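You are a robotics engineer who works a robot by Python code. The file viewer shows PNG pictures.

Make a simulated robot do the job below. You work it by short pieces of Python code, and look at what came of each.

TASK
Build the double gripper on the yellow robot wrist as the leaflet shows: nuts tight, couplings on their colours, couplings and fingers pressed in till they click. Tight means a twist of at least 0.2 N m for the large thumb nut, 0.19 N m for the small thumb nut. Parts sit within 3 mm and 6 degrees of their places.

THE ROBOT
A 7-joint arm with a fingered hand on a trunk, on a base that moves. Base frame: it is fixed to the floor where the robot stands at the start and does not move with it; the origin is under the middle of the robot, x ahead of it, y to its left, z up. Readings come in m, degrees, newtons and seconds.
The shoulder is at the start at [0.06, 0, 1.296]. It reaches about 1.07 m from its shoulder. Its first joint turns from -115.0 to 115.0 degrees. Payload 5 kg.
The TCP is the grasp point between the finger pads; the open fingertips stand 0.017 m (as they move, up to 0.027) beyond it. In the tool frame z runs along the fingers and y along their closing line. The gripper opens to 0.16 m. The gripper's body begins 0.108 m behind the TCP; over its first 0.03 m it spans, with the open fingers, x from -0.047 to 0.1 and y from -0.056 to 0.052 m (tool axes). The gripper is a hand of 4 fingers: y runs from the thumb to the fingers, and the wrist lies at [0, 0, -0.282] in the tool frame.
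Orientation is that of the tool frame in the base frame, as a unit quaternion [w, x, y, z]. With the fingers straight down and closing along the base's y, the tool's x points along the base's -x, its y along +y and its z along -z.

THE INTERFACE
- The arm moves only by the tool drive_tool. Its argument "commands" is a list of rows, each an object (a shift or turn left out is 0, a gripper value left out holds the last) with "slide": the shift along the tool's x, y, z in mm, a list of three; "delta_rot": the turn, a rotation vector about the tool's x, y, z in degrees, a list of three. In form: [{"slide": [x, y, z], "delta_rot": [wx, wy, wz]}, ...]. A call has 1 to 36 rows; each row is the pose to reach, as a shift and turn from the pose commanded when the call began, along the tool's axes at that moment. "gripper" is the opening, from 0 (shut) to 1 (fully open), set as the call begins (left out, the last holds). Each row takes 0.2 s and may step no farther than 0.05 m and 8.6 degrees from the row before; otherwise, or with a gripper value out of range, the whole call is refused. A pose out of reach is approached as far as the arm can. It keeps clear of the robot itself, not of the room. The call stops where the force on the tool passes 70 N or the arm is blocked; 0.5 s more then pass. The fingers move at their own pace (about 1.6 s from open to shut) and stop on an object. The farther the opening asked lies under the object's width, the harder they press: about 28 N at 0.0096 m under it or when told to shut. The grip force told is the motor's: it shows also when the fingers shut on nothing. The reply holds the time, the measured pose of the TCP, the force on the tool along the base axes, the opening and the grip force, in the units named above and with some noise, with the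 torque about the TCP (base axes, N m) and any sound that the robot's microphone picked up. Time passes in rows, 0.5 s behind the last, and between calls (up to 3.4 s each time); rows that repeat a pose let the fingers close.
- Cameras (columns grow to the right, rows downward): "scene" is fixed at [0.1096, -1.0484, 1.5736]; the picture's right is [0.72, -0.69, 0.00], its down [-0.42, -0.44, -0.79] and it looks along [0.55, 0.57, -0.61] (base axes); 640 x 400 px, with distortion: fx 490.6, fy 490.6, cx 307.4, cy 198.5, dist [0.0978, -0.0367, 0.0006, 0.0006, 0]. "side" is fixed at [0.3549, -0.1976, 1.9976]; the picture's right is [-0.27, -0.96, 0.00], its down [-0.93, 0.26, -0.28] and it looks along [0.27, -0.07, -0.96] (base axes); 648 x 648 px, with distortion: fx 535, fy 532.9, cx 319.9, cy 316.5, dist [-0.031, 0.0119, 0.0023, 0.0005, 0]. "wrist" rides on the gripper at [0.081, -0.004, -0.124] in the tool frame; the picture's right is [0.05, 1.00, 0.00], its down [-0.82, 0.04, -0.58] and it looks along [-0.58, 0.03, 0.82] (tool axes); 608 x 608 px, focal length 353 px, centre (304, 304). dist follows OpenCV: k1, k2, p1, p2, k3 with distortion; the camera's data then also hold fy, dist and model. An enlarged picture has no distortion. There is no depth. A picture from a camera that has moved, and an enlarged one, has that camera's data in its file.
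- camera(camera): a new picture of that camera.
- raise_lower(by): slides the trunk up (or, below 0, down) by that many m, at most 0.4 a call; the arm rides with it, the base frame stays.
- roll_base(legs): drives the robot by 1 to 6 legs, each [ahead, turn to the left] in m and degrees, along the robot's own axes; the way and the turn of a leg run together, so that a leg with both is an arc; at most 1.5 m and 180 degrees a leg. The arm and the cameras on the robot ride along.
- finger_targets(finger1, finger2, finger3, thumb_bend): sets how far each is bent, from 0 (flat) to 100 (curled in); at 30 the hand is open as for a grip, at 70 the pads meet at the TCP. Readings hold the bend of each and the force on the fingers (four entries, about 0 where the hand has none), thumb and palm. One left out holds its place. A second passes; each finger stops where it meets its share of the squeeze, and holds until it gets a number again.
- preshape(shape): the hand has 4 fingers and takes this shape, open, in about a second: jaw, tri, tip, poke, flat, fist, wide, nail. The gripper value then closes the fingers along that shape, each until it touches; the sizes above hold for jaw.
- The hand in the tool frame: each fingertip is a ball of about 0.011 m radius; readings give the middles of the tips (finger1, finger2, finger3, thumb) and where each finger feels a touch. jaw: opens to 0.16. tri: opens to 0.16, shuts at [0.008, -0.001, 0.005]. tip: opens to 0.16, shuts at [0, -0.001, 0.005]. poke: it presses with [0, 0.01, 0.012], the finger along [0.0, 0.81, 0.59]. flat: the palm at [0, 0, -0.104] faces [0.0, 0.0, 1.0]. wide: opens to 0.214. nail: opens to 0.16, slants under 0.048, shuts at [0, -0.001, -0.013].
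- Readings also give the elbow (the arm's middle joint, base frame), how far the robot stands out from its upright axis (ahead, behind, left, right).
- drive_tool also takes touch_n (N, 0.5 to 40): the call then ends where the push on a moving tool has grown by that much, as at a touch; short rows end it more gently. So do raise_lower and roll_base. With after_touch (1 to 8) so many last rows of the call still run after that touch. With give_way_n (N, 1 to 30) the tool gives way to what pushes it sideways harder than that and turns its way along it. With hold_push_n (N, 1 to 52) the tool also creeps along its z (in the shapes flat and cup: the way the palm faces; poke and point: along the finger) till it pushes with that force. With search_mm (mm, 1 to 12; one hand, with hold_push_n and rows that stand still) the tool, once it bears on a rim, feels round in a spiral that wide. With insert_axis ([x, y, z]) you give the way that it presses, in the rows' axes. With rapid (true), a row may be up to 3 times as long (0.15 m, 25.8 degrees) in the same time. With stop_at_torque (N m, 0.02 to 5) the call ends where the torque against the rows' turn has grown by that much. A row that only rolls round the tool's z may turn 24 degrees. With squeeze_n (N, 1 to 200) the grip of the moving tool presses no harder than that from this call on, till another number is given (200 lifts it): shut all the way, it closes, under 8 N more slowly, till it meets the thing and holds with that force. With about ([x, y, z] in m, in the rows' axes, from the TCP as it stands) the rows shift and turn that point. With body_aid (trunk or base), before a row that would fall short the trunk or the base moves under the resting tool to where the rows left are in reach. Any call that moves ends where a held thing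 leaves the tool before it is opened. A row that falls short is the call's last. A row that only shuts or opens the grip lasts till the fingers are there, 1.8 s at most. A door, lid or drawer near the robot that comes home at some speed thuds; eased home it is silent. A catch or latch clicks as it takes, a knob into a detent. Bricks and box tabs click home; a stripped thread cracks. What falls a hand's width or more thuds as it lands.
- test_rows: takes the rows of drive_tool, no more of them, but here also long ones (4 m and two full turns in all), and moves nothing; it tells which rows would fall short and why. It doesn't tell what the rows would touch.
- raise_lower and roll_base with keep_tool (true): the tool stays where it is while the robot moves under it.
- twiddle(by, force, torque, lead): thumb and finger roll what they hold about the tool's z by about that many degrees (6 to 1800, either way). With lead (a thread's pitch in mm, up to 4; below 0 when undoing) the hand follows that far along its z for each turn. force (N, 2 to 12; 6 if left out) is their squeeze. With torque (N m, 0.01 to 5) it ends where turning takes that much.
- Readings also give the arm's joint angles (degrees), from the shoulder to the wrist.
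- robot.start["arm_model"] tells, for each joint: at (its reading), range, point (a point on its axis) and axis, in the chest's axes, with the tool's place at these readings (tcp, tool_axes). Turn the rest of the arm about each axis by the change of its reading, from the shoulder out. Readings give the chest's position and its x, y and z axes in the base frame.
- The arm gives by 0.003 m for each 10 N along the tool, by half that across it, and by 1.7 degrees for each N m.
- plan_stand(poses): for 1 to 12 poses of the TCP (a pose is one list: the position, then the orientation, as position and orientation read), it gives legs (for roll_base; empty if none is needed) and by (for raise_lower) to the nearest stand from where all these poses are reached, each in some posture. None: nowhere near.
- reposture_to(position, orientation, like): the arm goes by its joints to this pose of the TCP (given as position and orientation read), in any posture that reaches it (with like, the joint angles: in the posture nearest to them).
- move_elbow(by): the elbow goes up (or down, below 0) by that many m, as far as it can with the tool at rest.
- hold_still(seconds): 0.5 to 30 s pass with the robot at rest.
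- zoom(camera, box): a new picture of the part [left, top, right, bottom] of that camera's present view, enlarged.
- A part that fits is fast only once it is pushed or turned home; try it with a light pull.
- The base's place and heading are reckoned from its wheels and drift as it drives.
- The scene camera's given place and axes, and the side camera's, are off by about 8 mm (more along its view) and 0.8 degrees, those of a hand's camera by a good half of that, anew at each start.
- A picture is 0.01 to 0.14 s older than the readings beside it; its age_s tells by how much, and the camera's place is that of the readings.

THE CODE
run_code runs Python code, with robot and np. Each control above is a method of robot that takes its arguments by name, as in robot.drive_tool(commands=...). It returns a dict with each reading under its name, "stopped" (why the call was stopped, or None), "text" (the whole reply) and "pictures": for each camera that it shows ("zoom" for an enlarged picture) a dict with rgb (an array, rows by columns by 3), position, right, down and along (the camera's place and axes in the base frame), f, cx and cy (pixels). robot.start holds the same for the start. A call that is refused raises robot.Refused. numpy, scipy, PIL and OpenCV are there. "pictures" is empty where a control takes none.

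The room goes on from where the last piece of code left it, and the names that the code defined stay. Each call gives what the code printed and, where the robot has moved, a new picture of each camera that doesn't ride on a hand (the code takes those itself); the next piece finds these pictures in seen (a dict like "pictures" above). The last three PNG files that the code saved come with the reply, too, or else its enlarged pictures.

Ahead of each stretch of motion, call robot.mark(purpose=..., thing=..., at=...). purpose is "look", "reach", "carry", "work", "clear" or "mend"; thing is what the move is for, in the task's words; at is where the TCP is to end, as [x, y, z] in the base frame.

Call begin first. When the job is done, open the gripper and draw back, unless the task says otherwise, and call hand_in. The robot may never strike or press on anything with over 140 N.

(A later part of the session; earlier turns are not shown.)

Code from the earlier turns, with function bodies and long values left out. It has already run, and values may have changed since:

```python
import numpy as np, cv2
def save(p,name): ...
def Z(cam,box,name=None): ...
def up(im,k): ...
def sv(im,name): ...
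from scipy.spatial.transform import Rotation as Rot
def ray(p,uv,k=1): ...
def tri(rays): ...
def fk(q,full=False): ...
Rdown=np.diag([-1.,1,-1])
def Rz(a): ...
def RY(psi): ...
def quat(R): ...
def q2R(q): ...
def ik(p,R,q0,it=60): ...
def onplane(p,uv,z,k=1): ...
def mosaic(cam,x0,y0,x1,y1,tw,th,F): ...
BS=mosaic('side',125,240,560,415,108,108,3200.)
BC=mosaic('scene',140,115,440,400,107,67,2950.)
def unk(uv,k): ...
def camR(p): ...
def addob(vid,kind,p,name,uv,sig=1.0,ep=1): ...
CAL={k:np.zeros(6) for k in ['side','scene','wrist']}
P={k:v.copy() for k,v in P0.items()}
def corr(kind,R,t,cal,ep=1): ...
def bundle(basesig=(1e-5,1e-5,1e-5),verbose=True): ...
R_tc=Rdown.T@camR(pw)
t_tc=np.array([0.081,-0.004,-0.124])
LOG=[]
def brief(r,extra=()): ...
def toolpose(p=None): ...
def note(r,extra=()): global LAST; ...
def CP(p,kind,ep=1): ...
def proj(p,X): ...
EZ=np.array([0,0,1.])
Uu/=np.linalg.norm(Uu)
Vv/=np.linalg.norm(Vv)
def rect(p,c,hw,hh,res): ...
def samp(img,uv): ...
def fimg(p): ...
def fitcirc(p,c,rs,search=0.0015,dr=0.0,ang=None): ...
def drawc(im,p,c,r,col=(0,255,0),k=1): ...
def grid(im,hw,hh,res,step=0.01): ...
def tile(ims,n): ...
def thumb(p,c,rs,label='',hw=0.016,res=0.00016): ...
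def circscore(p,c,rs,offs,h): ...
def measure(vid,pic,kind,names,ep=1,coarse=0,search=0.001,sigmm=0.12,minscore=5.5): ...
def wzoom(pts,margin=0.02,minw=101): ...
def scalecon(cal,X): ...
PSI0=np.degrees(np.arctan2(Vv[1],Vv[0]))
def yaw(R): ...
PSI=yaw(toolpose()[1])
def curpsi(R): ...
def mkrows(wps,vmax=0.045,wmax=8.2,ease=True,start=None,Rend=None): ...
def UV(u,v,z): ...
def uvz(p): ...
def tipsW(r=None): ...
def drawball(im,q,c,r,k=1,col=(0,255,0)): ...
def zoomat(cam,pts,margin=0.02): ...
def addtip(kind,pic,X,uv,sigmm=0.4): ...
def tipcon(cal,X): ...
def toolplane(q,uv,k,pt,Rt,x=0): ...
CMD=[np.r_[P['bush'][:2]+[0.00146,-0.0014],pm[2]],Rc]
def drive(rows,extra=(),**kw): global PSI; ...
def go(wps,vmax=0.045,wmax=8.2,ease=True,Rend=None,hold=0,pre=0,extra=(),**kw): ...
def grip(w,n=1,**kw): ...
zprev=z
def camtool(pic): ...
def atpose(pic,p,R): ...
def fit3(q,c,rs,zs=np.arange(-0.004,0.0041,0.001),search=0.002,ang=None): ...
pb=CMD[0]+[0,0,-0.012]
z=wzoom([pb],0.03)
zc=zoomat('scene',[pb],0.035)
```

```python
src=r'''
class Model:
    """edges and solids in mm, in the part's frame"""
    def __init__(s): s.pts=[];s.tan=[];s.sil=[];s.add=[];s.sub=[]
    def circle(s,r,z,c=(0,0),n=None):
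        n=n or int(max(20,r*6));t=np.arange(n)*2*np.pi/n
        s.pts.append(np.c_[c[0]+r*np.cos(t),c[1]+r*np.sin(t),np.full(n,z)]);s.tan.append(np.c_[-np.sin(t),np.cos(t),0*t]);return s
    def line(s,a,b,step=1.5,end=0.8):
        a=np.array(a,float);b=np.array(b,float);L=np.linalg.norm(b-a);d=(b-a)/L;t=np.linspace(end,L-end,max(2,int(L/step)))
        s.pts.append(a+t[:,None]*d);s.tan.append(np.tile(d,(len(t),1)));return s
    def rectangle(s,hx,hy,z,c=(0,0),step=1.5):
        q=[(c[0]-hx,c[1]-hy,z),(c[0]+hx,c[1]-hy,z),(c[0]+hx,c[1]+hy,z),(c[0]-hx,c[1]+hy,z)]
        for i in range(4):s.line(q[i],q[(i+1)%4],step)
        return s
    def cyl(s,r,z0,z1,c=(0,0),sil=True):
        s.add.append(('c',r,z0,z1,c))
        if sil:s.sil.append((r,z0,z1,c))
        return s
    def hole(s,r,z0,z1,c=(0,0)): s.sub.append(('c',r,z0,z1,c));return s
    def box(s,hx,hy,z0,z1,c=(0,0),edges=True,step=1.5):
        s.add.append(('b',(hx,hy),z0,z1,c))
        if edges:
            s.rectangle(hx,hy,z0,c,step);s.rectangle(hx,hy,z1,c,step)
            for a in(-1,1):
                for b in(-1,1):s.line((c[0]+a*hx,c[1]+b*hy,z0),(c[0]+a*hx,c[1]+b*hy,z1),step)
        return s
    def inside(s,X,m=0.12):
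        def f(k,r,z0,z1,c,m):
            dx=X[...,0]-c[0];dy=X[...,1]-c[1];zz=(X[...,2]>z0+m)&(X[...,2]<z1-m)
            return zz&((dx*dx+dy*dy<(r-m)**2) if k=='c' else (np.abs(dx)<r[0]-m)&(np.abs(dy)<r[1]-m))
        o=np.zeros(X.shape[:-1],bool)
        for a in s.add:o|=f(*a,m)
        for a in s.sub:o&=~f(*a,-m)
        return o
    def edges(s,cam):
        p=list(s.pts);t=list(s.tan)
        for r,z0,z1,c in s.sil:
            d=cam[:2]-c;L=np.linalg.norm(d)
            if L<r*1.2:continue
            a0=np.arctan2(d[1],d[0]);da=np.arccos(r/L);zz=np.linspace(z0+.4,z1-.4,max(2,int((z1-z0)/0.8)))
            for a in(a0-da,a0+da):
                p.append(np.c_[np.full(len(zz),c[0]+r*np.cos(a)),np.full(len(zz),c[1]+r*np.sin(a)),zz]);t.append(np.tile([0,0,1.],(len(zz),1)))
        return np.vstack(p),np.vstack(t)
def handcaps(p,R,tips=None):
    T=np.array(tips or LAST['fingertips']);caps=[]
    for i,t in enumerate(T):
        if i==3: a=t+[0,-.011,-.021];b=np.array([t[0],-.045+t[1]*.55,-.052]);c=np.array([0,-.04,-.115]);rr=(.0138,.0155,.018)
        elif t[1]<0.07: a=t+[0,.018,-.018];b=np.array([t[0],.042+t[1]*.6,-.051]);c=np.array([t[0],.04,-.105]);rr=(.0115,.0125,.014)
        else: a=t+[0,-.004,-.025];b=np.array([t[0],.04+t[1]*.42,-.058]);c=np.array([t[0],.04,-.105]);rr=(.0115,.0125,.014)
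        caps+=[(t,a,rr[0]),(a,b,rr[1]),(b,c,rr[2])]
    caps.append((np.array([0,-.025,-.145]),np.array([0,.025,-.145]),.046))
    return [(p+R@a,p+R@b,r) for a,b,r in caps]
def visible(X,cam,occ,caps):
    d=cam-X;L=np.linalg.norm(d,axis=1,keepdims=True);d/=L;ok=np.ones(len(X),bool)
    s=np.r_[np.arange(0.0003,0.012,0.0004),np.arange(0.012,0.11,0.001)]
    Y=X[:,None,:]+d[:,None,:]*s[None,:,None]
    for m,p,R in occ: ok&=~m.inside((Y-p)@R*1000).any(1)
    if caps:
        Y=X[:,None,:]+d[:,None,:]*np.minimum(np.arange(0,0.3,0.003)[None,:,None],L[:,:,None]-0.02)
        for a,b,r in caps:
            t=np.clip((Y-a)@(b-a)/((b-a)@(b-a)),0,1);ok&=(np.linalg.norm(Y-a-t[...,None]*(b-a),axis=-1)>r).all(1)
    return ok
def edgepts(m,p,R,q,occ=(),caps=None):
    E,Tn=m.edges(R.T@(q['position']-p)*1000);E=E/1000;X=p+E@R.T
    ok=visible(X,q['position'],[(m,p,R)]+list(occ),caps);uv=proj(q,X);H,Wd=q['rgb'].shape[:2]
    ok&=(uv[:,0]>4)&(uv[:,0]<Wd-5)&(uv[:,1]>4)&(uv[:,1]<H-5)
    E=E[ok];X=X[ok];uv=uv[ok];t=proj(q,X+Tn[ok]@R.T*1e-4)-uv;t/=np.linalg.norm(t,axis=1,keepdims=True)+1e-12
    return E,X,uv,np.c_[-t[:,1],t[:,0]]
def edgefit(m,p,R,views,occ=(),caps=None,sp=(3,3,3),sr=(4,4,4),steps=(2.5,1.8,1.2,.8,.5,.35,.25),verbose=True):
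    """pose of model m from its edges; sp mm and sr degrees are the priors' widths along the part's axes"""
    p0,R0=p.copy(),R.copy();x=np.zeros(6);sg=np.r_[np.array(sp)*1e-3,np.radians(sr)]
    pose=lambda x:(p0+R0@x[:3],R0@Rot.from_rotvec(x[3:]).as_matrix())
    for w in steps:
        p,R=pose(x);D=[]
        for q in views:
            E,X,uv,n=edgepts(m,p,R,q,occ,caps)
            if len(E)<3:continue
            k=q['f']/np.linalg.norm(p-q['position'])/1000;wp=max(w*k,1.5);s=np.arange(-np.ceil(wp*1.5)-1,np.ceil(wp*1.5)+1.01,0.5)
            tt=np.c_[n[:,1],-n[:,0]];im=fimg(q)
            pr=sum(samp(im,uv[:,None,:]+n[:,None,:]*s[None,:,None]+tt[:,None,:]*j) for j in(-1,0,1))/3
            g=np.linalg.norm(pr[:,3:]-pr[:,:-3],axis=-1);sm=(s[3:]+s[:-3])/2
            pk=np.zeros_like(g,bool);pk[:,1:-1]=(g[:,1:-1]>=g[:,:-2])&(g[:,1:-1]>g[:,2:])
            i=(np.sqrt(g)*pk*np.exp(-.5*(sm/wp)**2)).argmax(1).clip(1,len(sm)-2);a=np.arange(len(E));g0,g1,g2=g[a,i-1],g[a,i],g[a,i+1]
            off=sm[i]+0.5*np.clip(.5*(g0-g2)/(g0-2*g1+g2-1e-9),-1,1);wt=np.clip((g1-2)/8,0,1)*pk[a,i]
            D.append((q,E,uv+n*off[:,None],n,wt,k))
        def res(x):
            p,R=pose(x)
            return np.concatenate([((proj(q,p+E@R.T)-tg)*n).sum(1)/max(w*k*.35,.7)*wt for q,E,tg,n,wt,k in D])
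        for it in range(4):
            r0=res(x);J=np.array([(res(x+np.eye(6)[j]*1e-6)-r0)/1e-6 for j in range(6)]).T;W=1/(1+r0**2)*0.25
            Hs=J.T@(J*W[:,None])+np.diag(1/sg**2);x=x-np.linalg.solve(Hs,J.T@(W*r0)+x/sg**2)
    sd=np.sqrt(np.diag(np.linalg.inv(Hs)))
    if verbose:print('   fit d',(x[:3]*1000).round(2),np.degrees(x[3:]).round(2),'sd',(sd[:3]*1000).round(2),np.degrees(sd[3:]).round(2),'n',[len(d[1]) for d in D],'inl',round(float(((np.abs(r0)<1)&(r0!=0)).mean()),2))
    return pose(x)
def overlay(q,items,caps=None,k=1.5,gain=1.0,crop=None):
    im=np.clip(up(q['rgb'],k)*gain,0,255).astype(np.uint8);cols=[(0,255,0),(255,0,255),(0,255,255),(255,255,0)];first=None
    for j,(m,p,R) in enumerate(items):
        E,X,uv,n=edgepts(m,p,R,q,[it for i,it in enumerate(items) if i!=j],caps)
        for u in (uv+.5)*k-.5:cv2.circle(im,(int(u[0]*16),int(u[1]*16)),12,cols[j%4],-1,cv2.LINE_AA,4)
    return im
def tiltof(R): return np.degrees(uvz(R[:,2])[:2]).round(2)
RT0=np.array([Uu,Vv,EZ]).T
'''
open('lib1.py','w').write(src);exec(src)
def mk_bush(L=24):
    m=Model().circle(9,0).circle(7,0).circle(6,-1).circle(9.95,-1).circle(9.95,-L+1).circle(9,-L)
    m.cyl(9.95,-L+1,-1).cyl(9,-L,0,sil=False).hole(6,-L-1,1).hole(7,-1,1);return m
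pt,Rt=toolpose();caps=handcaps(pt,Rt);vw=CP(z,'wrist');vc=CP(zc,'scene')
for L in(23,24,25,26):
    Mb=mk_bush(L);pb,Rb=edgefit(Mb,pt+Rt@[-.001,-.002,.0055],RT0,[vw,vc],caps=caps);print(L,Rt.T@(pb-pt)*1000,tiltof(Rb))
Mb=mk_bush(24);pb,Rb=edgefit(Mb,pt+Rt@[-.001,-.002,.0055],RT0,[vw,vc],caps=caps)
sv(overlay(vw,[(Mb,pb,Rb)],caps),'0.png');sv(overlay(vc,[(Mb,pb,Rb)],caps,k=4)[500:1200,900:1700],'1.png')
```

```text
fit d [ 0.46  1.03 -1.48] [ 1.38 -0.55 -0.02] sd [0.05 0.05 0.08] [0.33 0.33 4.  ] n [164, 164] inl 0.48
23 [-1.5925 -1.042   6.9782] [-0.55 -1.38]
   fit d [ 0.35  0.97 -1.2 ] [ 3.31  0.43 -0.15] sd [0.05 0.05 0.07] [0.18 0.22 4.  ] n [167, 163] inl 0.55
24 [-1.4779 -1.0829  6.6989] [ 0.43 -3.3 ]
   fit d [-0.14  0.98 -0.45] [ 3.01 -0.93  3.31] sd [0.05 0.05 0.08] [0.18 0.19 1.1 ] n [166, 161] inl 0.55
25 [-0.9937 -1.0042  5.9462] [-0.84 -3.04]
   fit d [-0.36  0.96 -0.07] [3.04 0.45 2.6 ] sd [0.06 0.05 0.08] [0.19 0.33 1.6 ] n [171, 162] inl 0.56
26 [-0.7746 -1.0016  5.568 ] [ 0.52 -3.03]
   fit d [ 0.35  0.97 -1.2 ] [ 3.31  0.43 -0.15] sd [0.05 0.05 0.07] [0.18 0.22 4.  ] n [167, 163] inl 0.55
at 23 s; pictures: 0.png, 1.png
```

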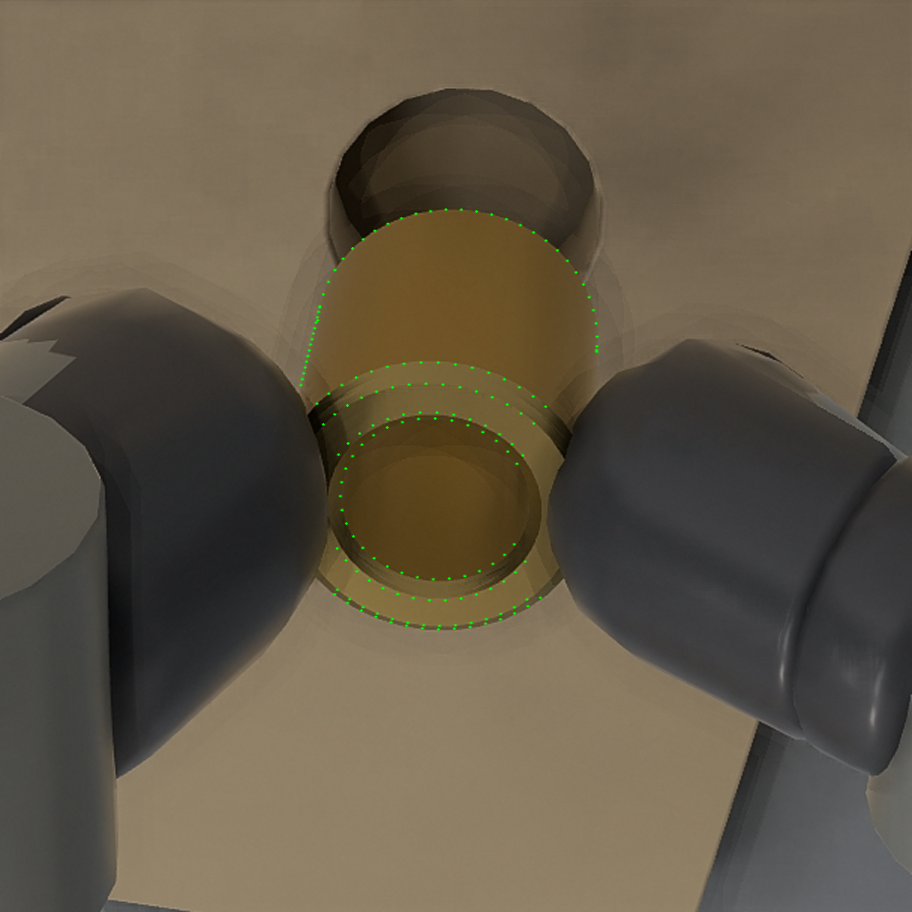

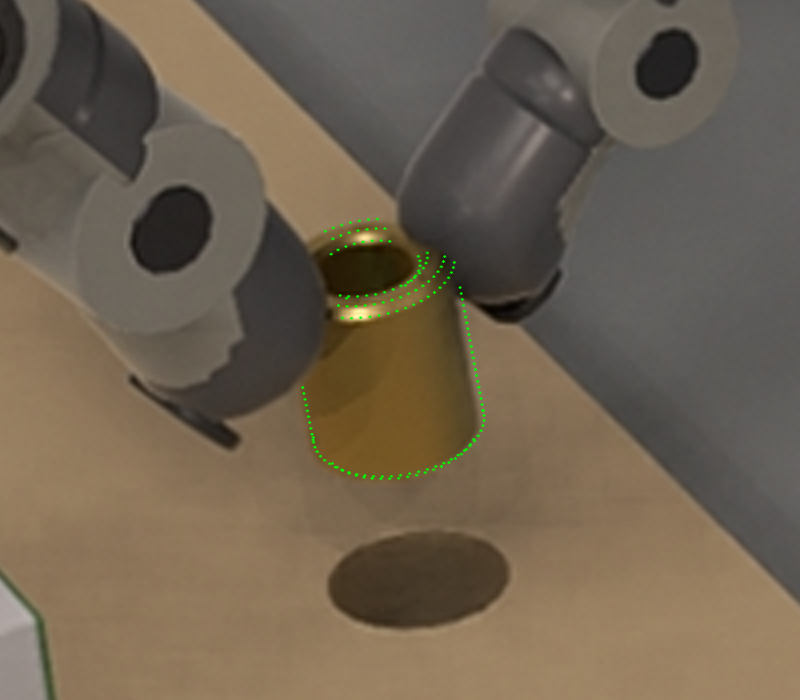

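```python
def mk_flange():
    m=Model().box(40,30,-10,0)
    m.circle(10.55,0).circle(10.05,-.5).hole(10.05,-20,1).hole(10.5,-.5,1)
    for s in(-1,1):
        m.circle(4.6,0,(0,20.5*s)).circle(4.15,-.5,(0,20.5*s)).hole(4.15,-20,1,(0,20.5*s)).hole(4.6,-.5,1,(0,20.5*s))
        m.cyl(3.95,0,21,(30*s,0)).circle(3.2,22,(30*s,0))
    return m
MF=mk_flange()
bs=CP(BS,'side');bc=CP(BC,'scene')
pF,RF=edgefit(MF,P['wC']+[0,0,0.0003],RT0,[bs,bc],sr=(.01,.01,.3),steps=(1.2,.8,.5,.35,.25));print(uvz(pF),yaw(RF@Rdown)-PSI0)
def upright(axis_tool,psi):
    R=RY(psi);a=R@axis_tool;c=np.cross(a,EZ);s=np.linalg.norm(c)
    return Rot.from_rotvec(c/max(s,1e-9)*np.arcsin(s)).as_matrix()@R
hb=Rt.T@(pb+Rb@[0,0,-.024]-pt);ha=Rt.T@Rb[:,2];print(hb,ha)
psi=PSI0+272;Re=upright(ha,psi);tg=pF+[0,0,0.006]-Re@hb
c0=CMD[0].copy()
r=go([(np.r_[c0[:2],0.985],PSI),(np.r_[tg[:2],1.0],psi),(tg,psi)],vmax=0.04,Rend=Re,hold=1,extra=('fingertips','touch'))
z=wzoom([pF+[0,0,.01]],0.045);zc=zoomat('scene',[pF+[0,0,.01]],0.04)
pt,Rt=toolpose();caps=handcaps(pt,Rt);vw=CP(z,'wrist');vc=CP(zc,'scene')
Rb=upright(np.array([0,0,-1.]),0)@np.eye(3);Rb=RT0;pb=pt+Rt@hb+[0,0,.024]
sv(overlay(vw,[(Mb,pb,Rb),(MF,pF,RF)],caps),'0.png');sv(overlay(vc,[(Mb,pb,Rb),(MF,pF,RF)],caps,k=2),'1.png')
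```

```text
fit d [-0.    0.03  0.04] [-0.   -0.   -0.02] sd [0.03 0.03 0.05] [0.01 0.01 0.05] n [667, 642] inl 0.77
[0.1991 0.6561 0.9001] -90.02325328983285
[-0.0015  0.0004  0.0307] [-0.0005 -0.0609 -0.9981]
t 25.9 stop None pos [0.6104, -0.315, 0.9372] F [0.3, -0.3, -0.7] T [0.02, -0.01, 0.02] w 0.0149 gf 12.0 ff [0.1, 9.7, 0.0, 0.0, 9.0, 0.1]
   | fingertips: [[0.0299, 0.095, 0.0039], [0.0004, 0.0156, 0.0056], [-0.0302, 0.0941, 0.0033], [-0.0009, -0.0207, 0.0033]]
   | touch: [-, [-0.0016, 0.008, 0.0066], -, [0.0008, -0.011, 0.0064]]
   | joints allow a turn about the tool's z of: [260.0, -200.0]
   rows 13 uvz [200.08 657.3  936.42] meas-cmd uvz [ 2.47 -0.2  -0.32] rot [-0.27 -0.06  0.22] psi-PSI0 272.21 j [2.0, 39.7, 3.2, 118.6, -12.6, 29.5, -5.1]
at 26 s; pictures: scene, side, 0.png, 1.png
```

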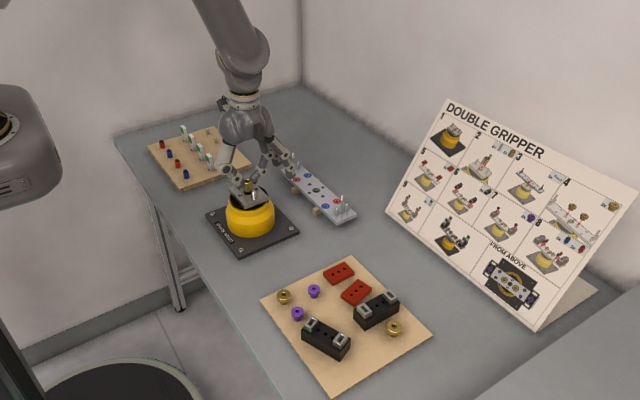

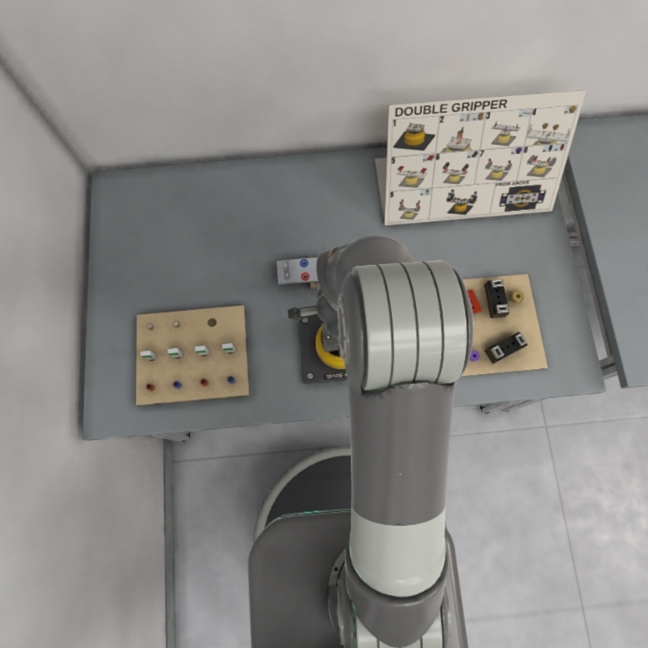

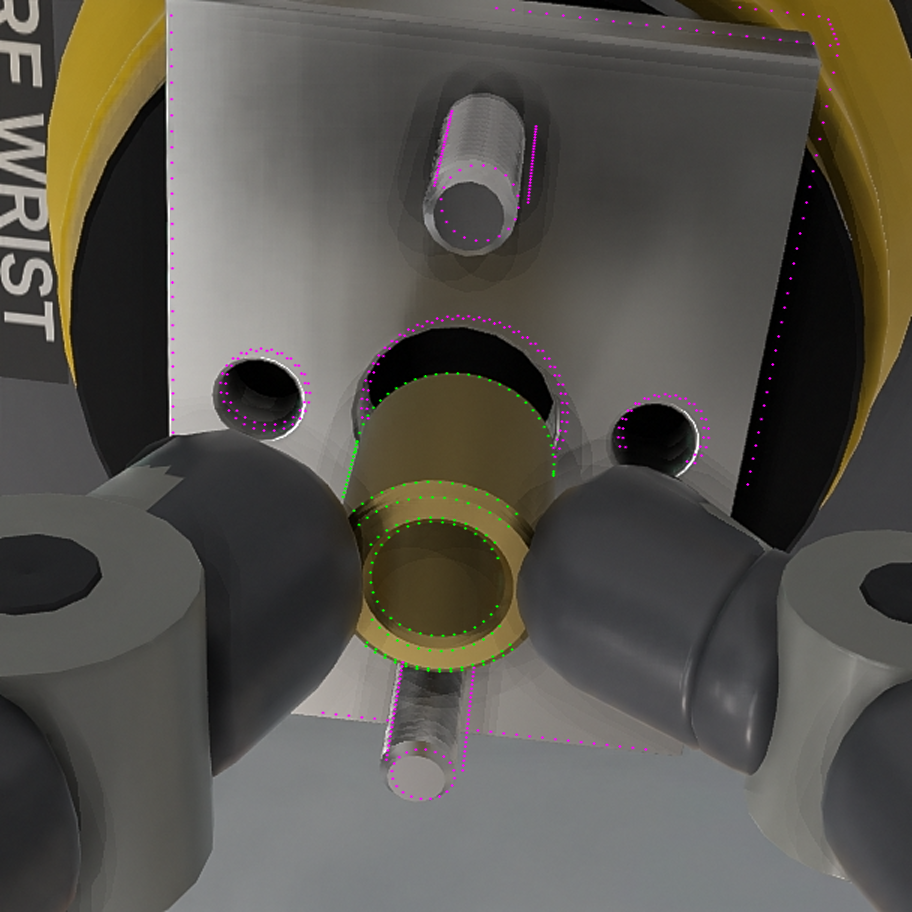

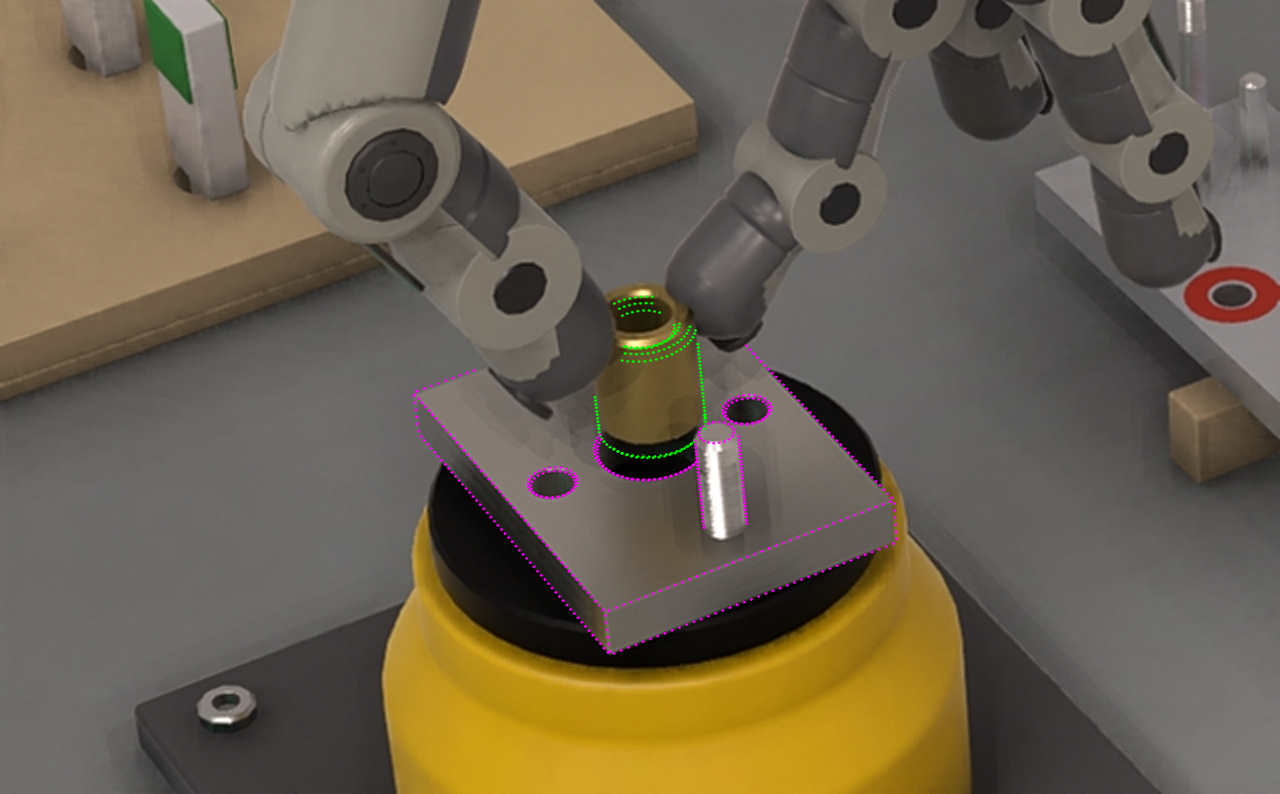

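```python
def relocal(vw,m,p,R,occ=(),caps=None,sp=(1.5,1.5,1.5),sr=(.2,.2,.2),steps=(2.5,1.8,1.2,.8,.5,.35,.25)):
    p2,R2=edgefit(m,p,R,[vw],occ,caps,sp,sr,steps)
    D=R@R2.T;f=lambda x:p+D@(x-p2)
    q=dict(vw);q.update(position=f(vw['position']),right=D@vw['right'],down=D@vw['down'],along=D@vw['along'])
    return q,f,D
vw2,f,D=relocal(vw,MF,pF,RF,[(Mb,pb,Rb)],caps)
pt2=f(pt);Rt2=D@Rt;caps=handcaps(pt2,Rt2);print('tool by flange - cam reading',uvz(pt2-pt)*1000,'- cmd',uvz(pt2-CMD[0])*1000,'- reading',uvz(pt2-LAST['position'])*1000)
for L in(24,25,26):
    Mb=mk_bush(L);pb2,Rb2=edgefit(Mb,f(pb),RT0,[vw2,vc],[(MF,pF,RF)],caps,sr=(4,4,.01));print(L,Rt2.T@(pb2-pt2)*1000,tiltof(Rb2),'bottom',uvz(pb2+Rb2@[0,0,-L/1000]-pF)*1000)
Mb=mk_bush(25);pb2,Rb2=edgefit(Mb,f(pb),RT0,[vw2,vc],[(MF,pF,RF)],caps,sr=(4,4,.01))
sv(overlay(vw2,[(Mb,pb2,Rb2),(MF,pF,RF)],caps),'0.png');sv(overlay(vc,[(Mb,pb2,Rb2),(MF,pF,RF)],caps,k=4)[450:1350,800:1850],'1.png')
```

```text
fit d [ 1.91 -0.81 -1.66] [-0.2   0.24  0.07] sd [0.05 0.02 0.11] [0.09 0.09 0.04] n [423] inl 0.54
tool by flange - cam reading [-2.0713  0.6815  1.659 ] - cmd [0.4031 0.4842 1.3422] - reading [0.6903 0.051  0.8742]
   fit d [-0.02  0.13 -0.15] [ 0.39 -0.35  0.  ] sd [0.04 0.04 0.05] [0.18 0.18 0.01] n [166, 163] inl 0.74
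24 [-1.4806 -1.0513  6.8481] [-0.35 -0.39] bottom [0.595  0.6697 7.1975]
   fit d [-0.04  0.12 -0.07] [ 0.36 -1.2   0.  ] sd [0.04 0.04 0.06] [0.17 0.18 0.01] n [169, 166] inl 0.63
25 [-1.4626 -1.0669  6.7641] [-1.2  -0.36] bottom [0.9525 0.6548 6.2872]
   fit d [ 0.02  0.12 -0.17] [ 0.13 -1.71  0.  ] sd [0.04 0.04 0.06] [0.17 0.24 0.01] n [172, 168] inl 0.61
26 [-1.5207 -1.0665  6.8698] [-1.7  -0.13] bottom [1.2633 0.5525 5.1876]
   fit d [-0.04  0.12 -0.07] [ 0.36 -1.2   0.  ] sd [0.04 0.04 0.06] [0.17 0.18 0.01] n [169, 166] inl 0.63
at 26 s; pictures: 0.png, 1.png
```

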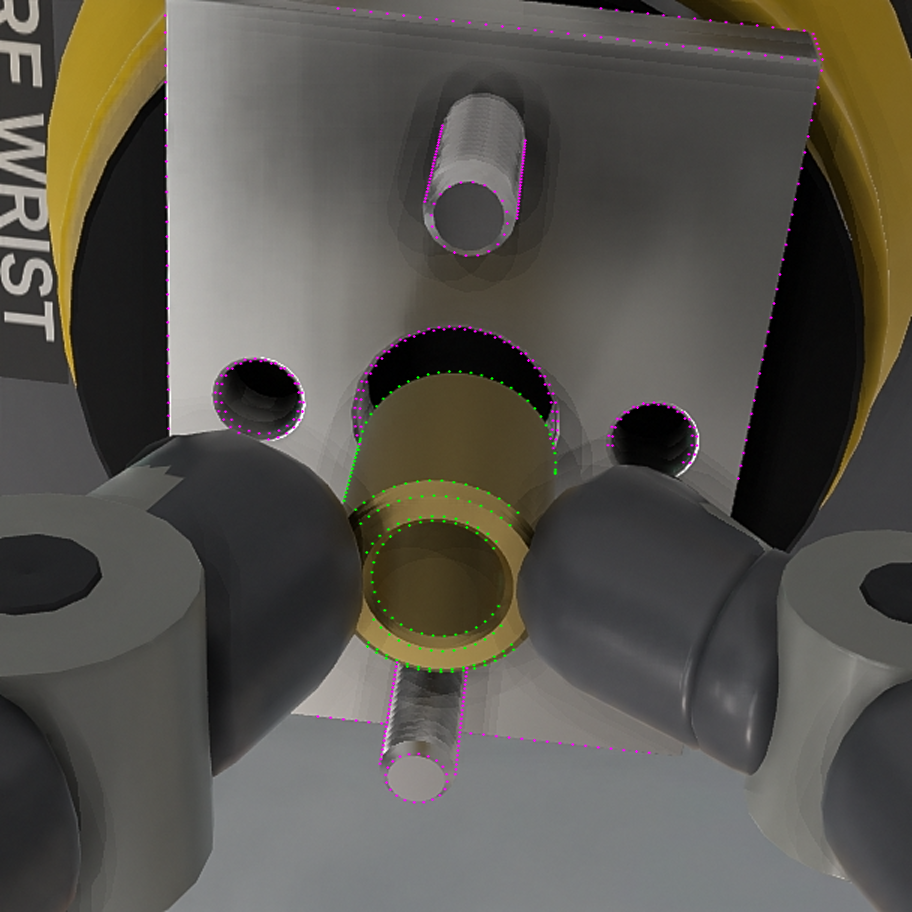

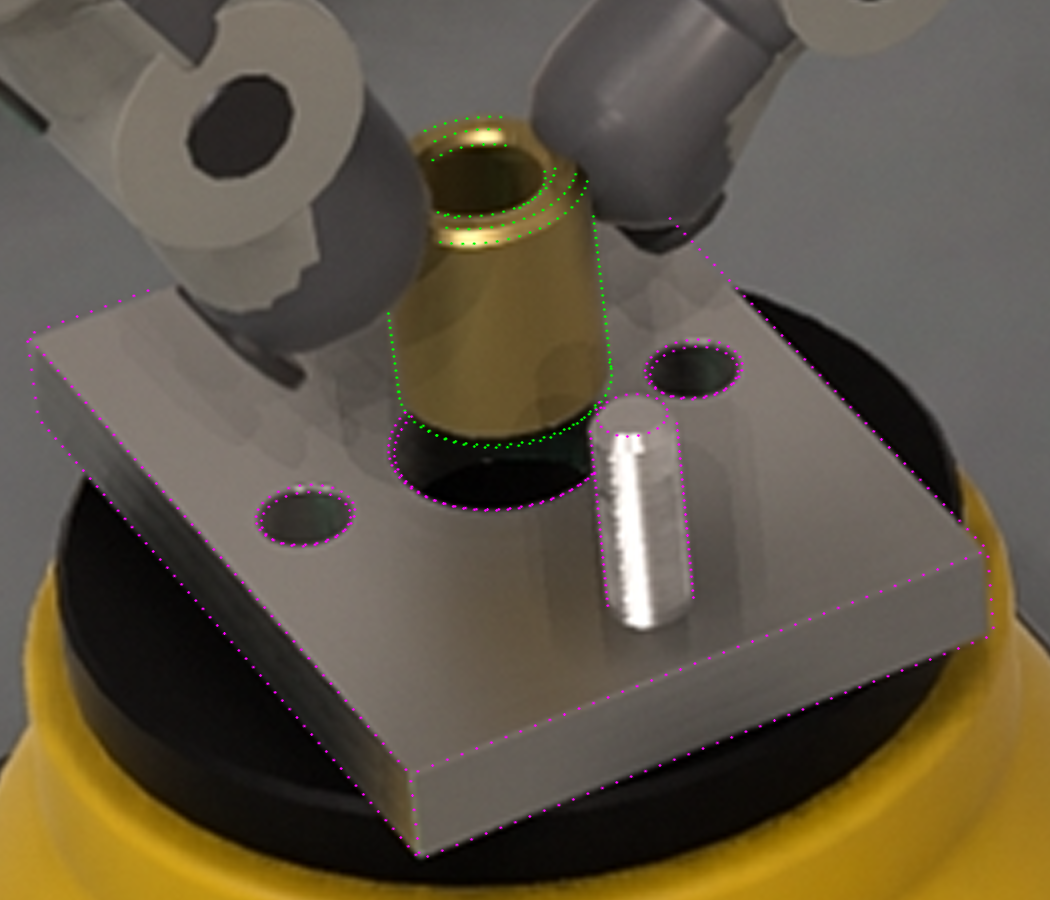

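```python
Mb=mk_bush(24)
def down(d_uv,h1,h2,vmax=0.003,**kw):
    """shift by d_uv (mm) within the first h1 mm, then straight down to h2 mm"""
    c=CMD[0].copy();d=UV(d_uv[0],d_uv[1],0)/1000;R=CMD[1]
    zs=list(np.linspace(0,h1,max(1,int(np.ceil(h1/1000/vmax)))+1)[1:])+list(np.linspace(h1,h2,max(1,int(np.ceil((h2-h1)/1000/vmax)))+1)[1:])
    rows=[dict(slide=(R.T@(d*min(1,z/h1*1.5)-EZ*z/1000)*1000).round(3).tolist()) for z in zs]
    r=drive(rows,('fingertips','touch'),**kw);print('   went down',round((c[2]-CMD[0][2])*1000,2),'reading z',r['position'][2]);return r
robot.mark(purpose='carry',thing='brass bush',at=[float(v) for v in CMD[0]-[0,0,0.018]])
r=down((-0.6,-0.67),5,19.5,vmax=0.0025,touch_n=4)
z=wzoom([pF+[0,0,.01]],0.045);zc=zoomat('scene',[pF+[0,0,.01]],0.04)
save(z,'0.png');sv(up(zc['rgb'],2),'1.png')
```

```text
t 27.5 stop stopped in row 6: the force on the tool changed by as much as was asked; the commanded pose now lies on the row's line, as far along as the tool got pos [0.6099, -0.3138, 0.9294] F [0.5, -0.6, 1.3] T [-0.06, -0.02, 0.0] w 0.015 gf 12.0 ff [0.0, 10.3, 0.0, 0.0, 9.7, 0.1]
   | fingertips: [[0.0299, 0.095, 0.0039], [0.0004, 0.0156, 0.0056], [-0.0302, 0.0941, 0.0033], [-0.0009, -0.0207, 0.0033]]
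   | touch: [-, [0.0001, 0.0097, 0.0061], -, [0.001, -0.011, 0.0063]]
   | joints allow a turn about the tool's z of: [260.0, -200.0]
   | stopped in row 6: the force on the tool changed by as much as was asked; the commanded pose now lies on the row's line, as far along as the tool got
   rows 8 uvz [196.13 656.86 929.74] meas-cmd uvz [-0.87  0.03 -0.01] rot [-0.17 -0.08  0.07] psi-PSI0 272.07 j [1.6, 40.6, 3.1, 118.6, -12.4, 28.4, -4.5]
   went down 6.98 reading z 0.9294
at 28 s; pictures: scene, side, 0.png, 1.png
```

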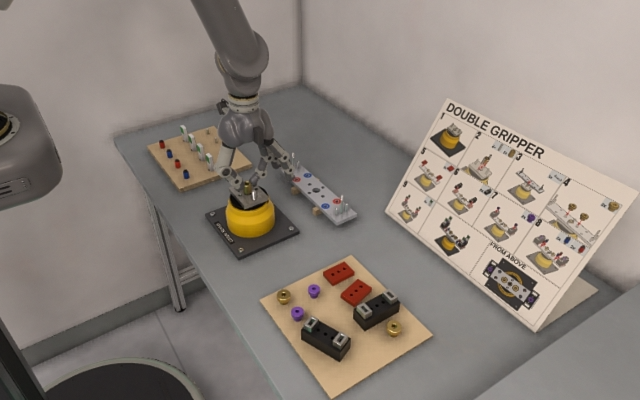

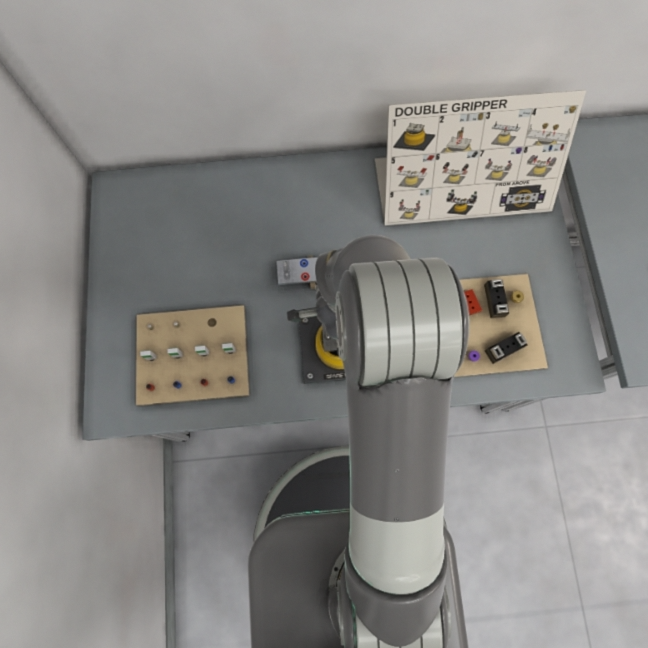

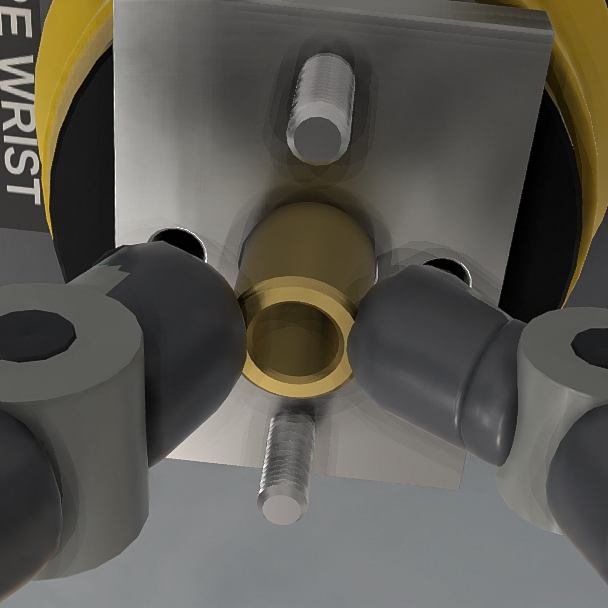

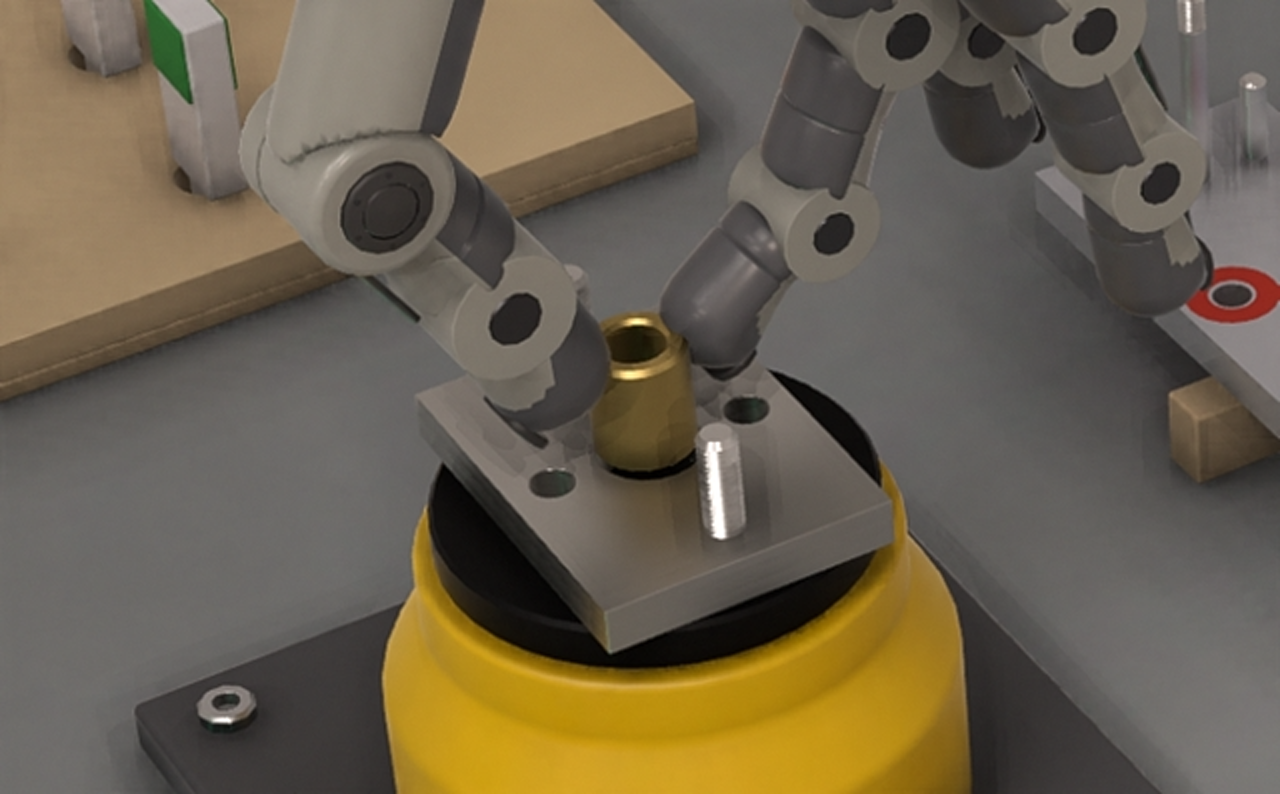

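```python
def survey(ref,held,hp,hR,centre,mw=0.045,mc=0.04,extra=(),sr=(4,4,.01),sp=(2,2,2),pics=None,usescene=True,tag=''):
    """ref: (model,p,R) standing; held: model with pose (hp,hR) in the tool frame. Gives the tool's and the held part's true poses."""
    z,zc=pics or (wzoom([centre],mw),zoomat('scene',[centre],mc))
    pt,Rt=toolpose(z);pt=0.5*(CMD[0]+np.array(LAST['position'])+[0,0,0.0008]);vw=atpose(z,pt,Rt);vc=CP(zc,'scene');caps=handcaps(pt,Rt)
    it=[(held,pt+Rt@hp,Rt@hR)] if held is not None else []
    vw2,f,D=relocal(vw,*ref,it+list(extra),caps);pt2=f(pt);Rt2=D@Rt;caps=handcaps(pt2,Rt2)
    print('   tool - cmd',(uvz(pt2-CMD[0])*1000).round(2),'- reading',(uvz(pt2-LAST['position'])*1000).round(2),'rot',uvz(np.degrees(Rot.from_matrix(Rt2@CMD[1].T).as_rotvec())).round(2))
    ph=Rh=None
    if held is not None:
        ph,Rh=edgefit(held,pt2+Rt2@hp,Rt2@hR,[vw2,vc] if usescene else [vw2],[ref]+list(extra),caps,sp=sp,sr=sr);it=[(held,ph,Rh)]
        print('   in tool',(Rt2.T@(ph-pt2)*1000).round(2),'tilt uv',tiltof(Rh),'yaw',round(np.degrees(np.arctan2(Rh[:,0]@Vv,Rh[:,0]@Uu)),2))
    al=it+[ref]+list(extra)
    sv(overlay(vw2,al,caps),'0.png');sv(overlay(vc,al,caps,k=2.5),'1.png')
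    global SV;SV=dict(vw=vw2,vc=vc,caps=caps,pics=(z,zc))
    return pt2,Rt2,ph,Rh
hp=Rt2.T@(pb2-pt2);hR=Rt2.T@RT0
pt2,Rt2,pb2,Rb2=survey((MF,pF,RF),Mb,hp,hR,pF+[0,0,.01],pics=(z,zc))
print(uvz(pb2+Rb2@[0,0,-.024]-pF)*1000)
```

```text
fit d [ 0.31 -0.14 -0.47] [-0.1  0.2 -0. ] sd [0.07 0.02 0.11] [0.09 0.09 0.04] n [311] inl 0.68
   tool - cmd [-0.81  0.28  0.69] - reading [-0.03 -0.11  1.04] rot [-0.07 -0.28  0.07]
   fit d [ 0.04 -0.02  0.11] [ 0.98  1.15 -0.  ] sd [0.04 0.04 0.05] [0.19 0.17 0.01] n [168, 172] inl 0.72
   in tool [-1.5  -1.1   6.66] tilt uv [ 1.18 -0.99] yaw -0.07
[-1.8396  0.0165 -0.2419]
at 28 s; pictures: 0.png, 1.png
```

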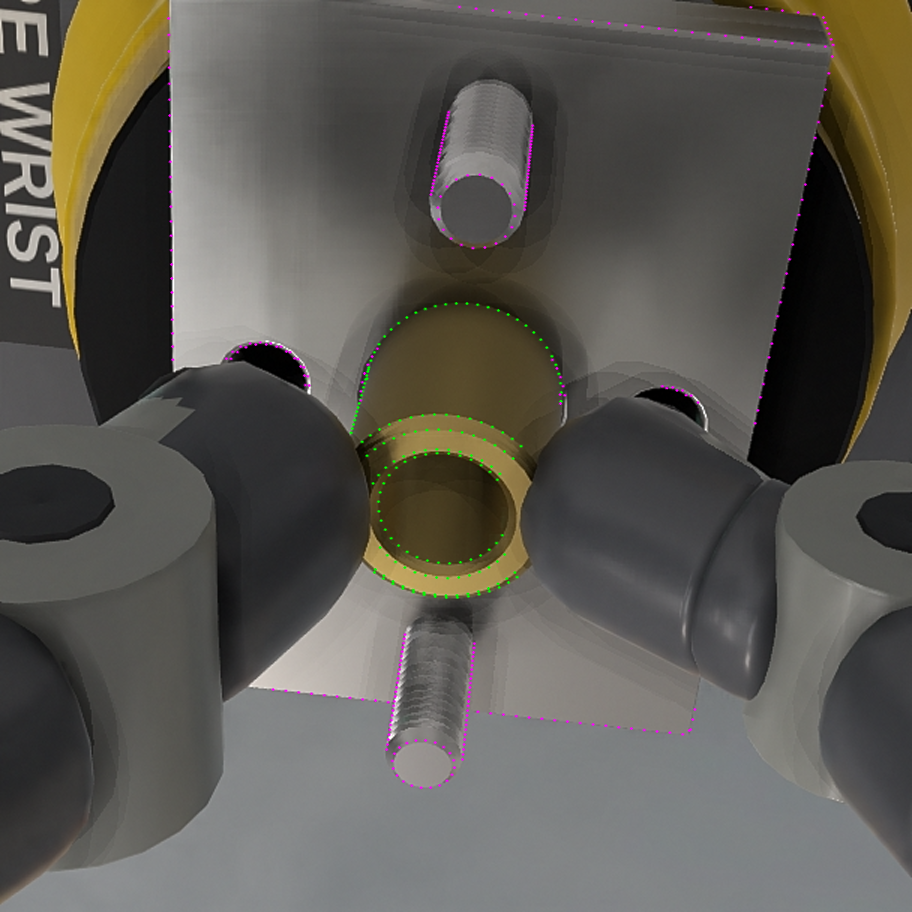

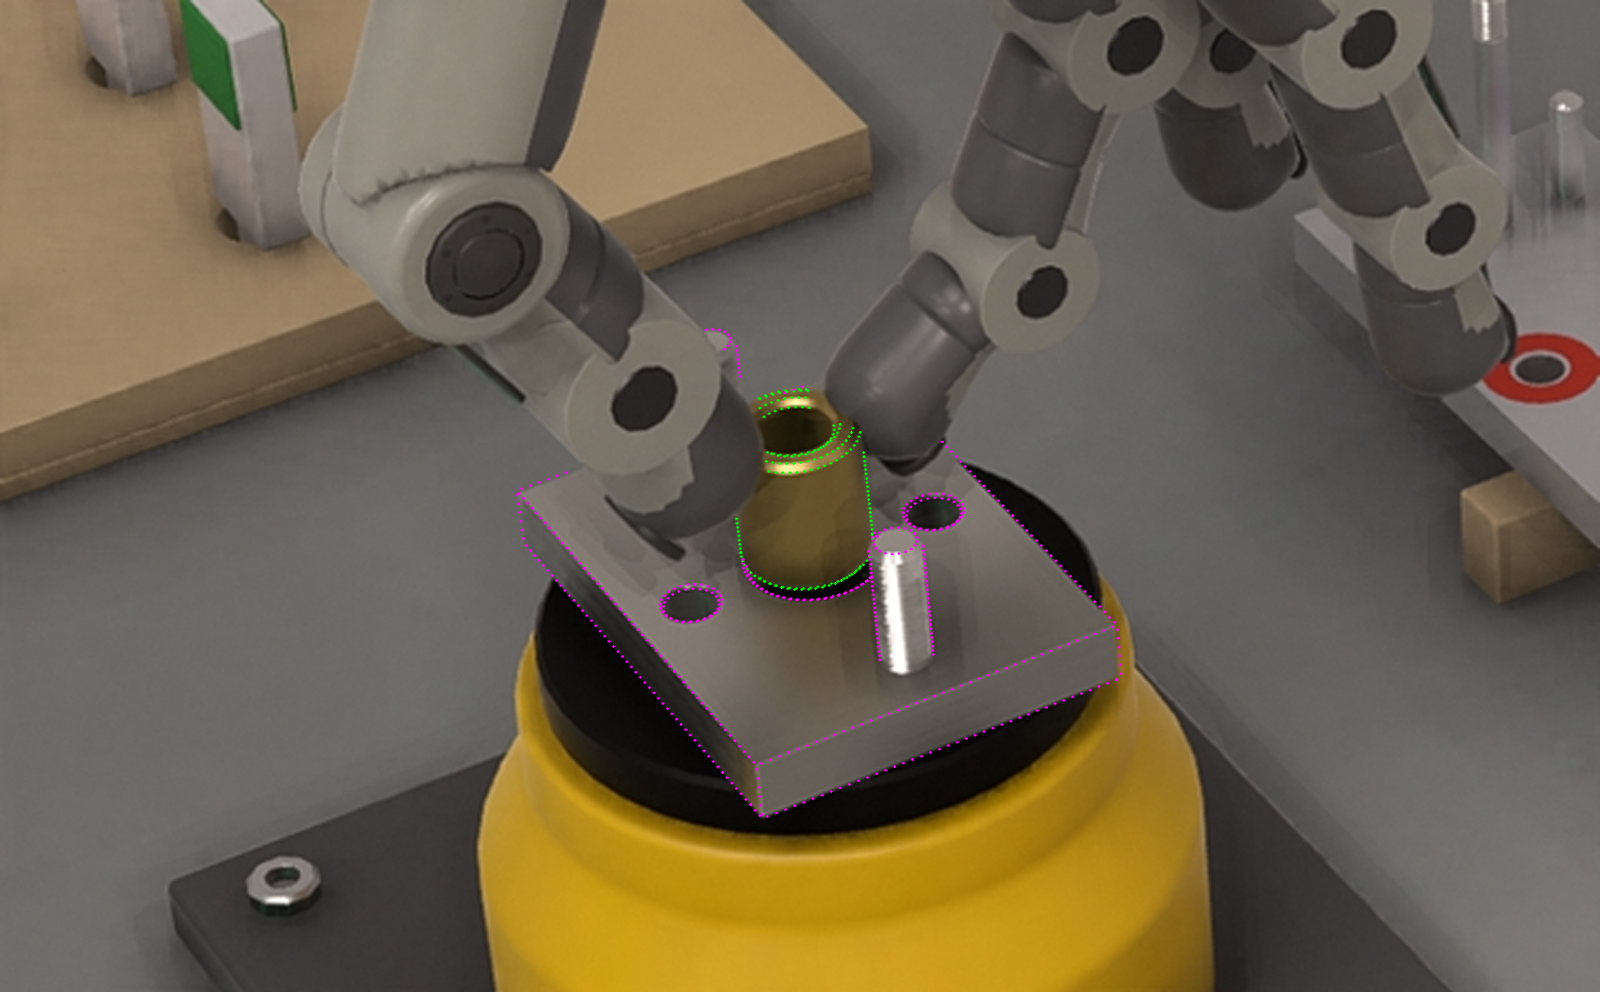

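```python
def rel(pts,extra=('fingertips','touch'),**kw):
    """rows given as table-frame offsets (u,v,z) in mm"""
    R=CMD[1];c=CMD[0].copy()
    r=drive([dict(slide=(R.T@UV(*p)).round(3).tolist()) for p in pts],extra,**kw);print('   cmd moved',(uvz(CMD[0]-c)*1000).round(2),'reading uvz',(uvz(np.array(r['position']))*1000).round(1));return r
du=1.3
r=rel([(du*.6,0,0.6),(du,0,0.6)]+[(du,0,-h) for h in np.arange(1,12.6,1.6)],touch_n=5)
hp=Rt2.T@(pb2-pt2);hR=Rt2.T@Rb2
pt2,Rt2,pb2,Rb2=survey((MF,pF,RF),Mb,hp,hR,pF+[0,0,.01])
print(uvz(pb2+Rb2@[0,0,-.024]-pF)*1000)
```

```text
t 29.1 stop stopped in row 5: the force on the tool changed by as much as was asked; the commanded pose now lies on the row's line, as far along as the tool got pos [0.6105, -0.3138, 0.9283] F [-1.0, -0.5, 1.3] T [0.0, 0.02, -0.03] w 0.0063 gf 5.1 ff [0.1, 0.0, 0.0, 0.1, 2.3, 0.0]
   | fingertips: [[0.03, 0.1157, -0.0066], [0.0008, 0.0087, 0.0041], [-0.0303, 0.1141, -0.0073], [0.0002, -0.015, 0.0035]]
   | touch: [-, -, -, [-0.0005, -0.0058, 0.01]]
   | joints allow a turn about the tool's z of: [260.0, -200.0]
   | stopped in row 5: the force on the tool changed by as much as was asked; the commanded pose now lies on the row's line, as far along as the tool got
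   rows 10 uvz [197.34 656.18 929.15] meas-cmd uvz [ 0.34 -0.65 -0.6 ] rot [-0.15 -0.02  0.03] psi-PSI0 272.03 j [1.7, 40.8, 3.1, 118.4, -12.4, 28.5, -4.6]
   cmd moved [0. 0. 0.] reading uvz [196.1 657.8 928.3]
   fit d [-0.48 -0.29 -0.04] [-0.08  0.23 -0.03] sd [0.06 0.02 0.11] [0.09 0.09 0.04] n [324] inl 0.66
   tool - cmd [-0.08  0.73 -0.29] - reading [ 0.81 -0.25  1.16] rot [-0.07 -0.25  0.06]
   fit d [ 0.72  1.4  -0.41] [-1.1   0.31 -0.  ] sd [0.11 0.33 0.12] [0.99 0.47 0.01] n [34, 106] inl 0.61
   in tool [-2.26  0.31  6.98] tilt uv [1.52 0.12] yaw -0.08
[-0.5459  1.4146 -1.6214]
at 29 s; pictures: scene, side, 0.png, 1.png
```

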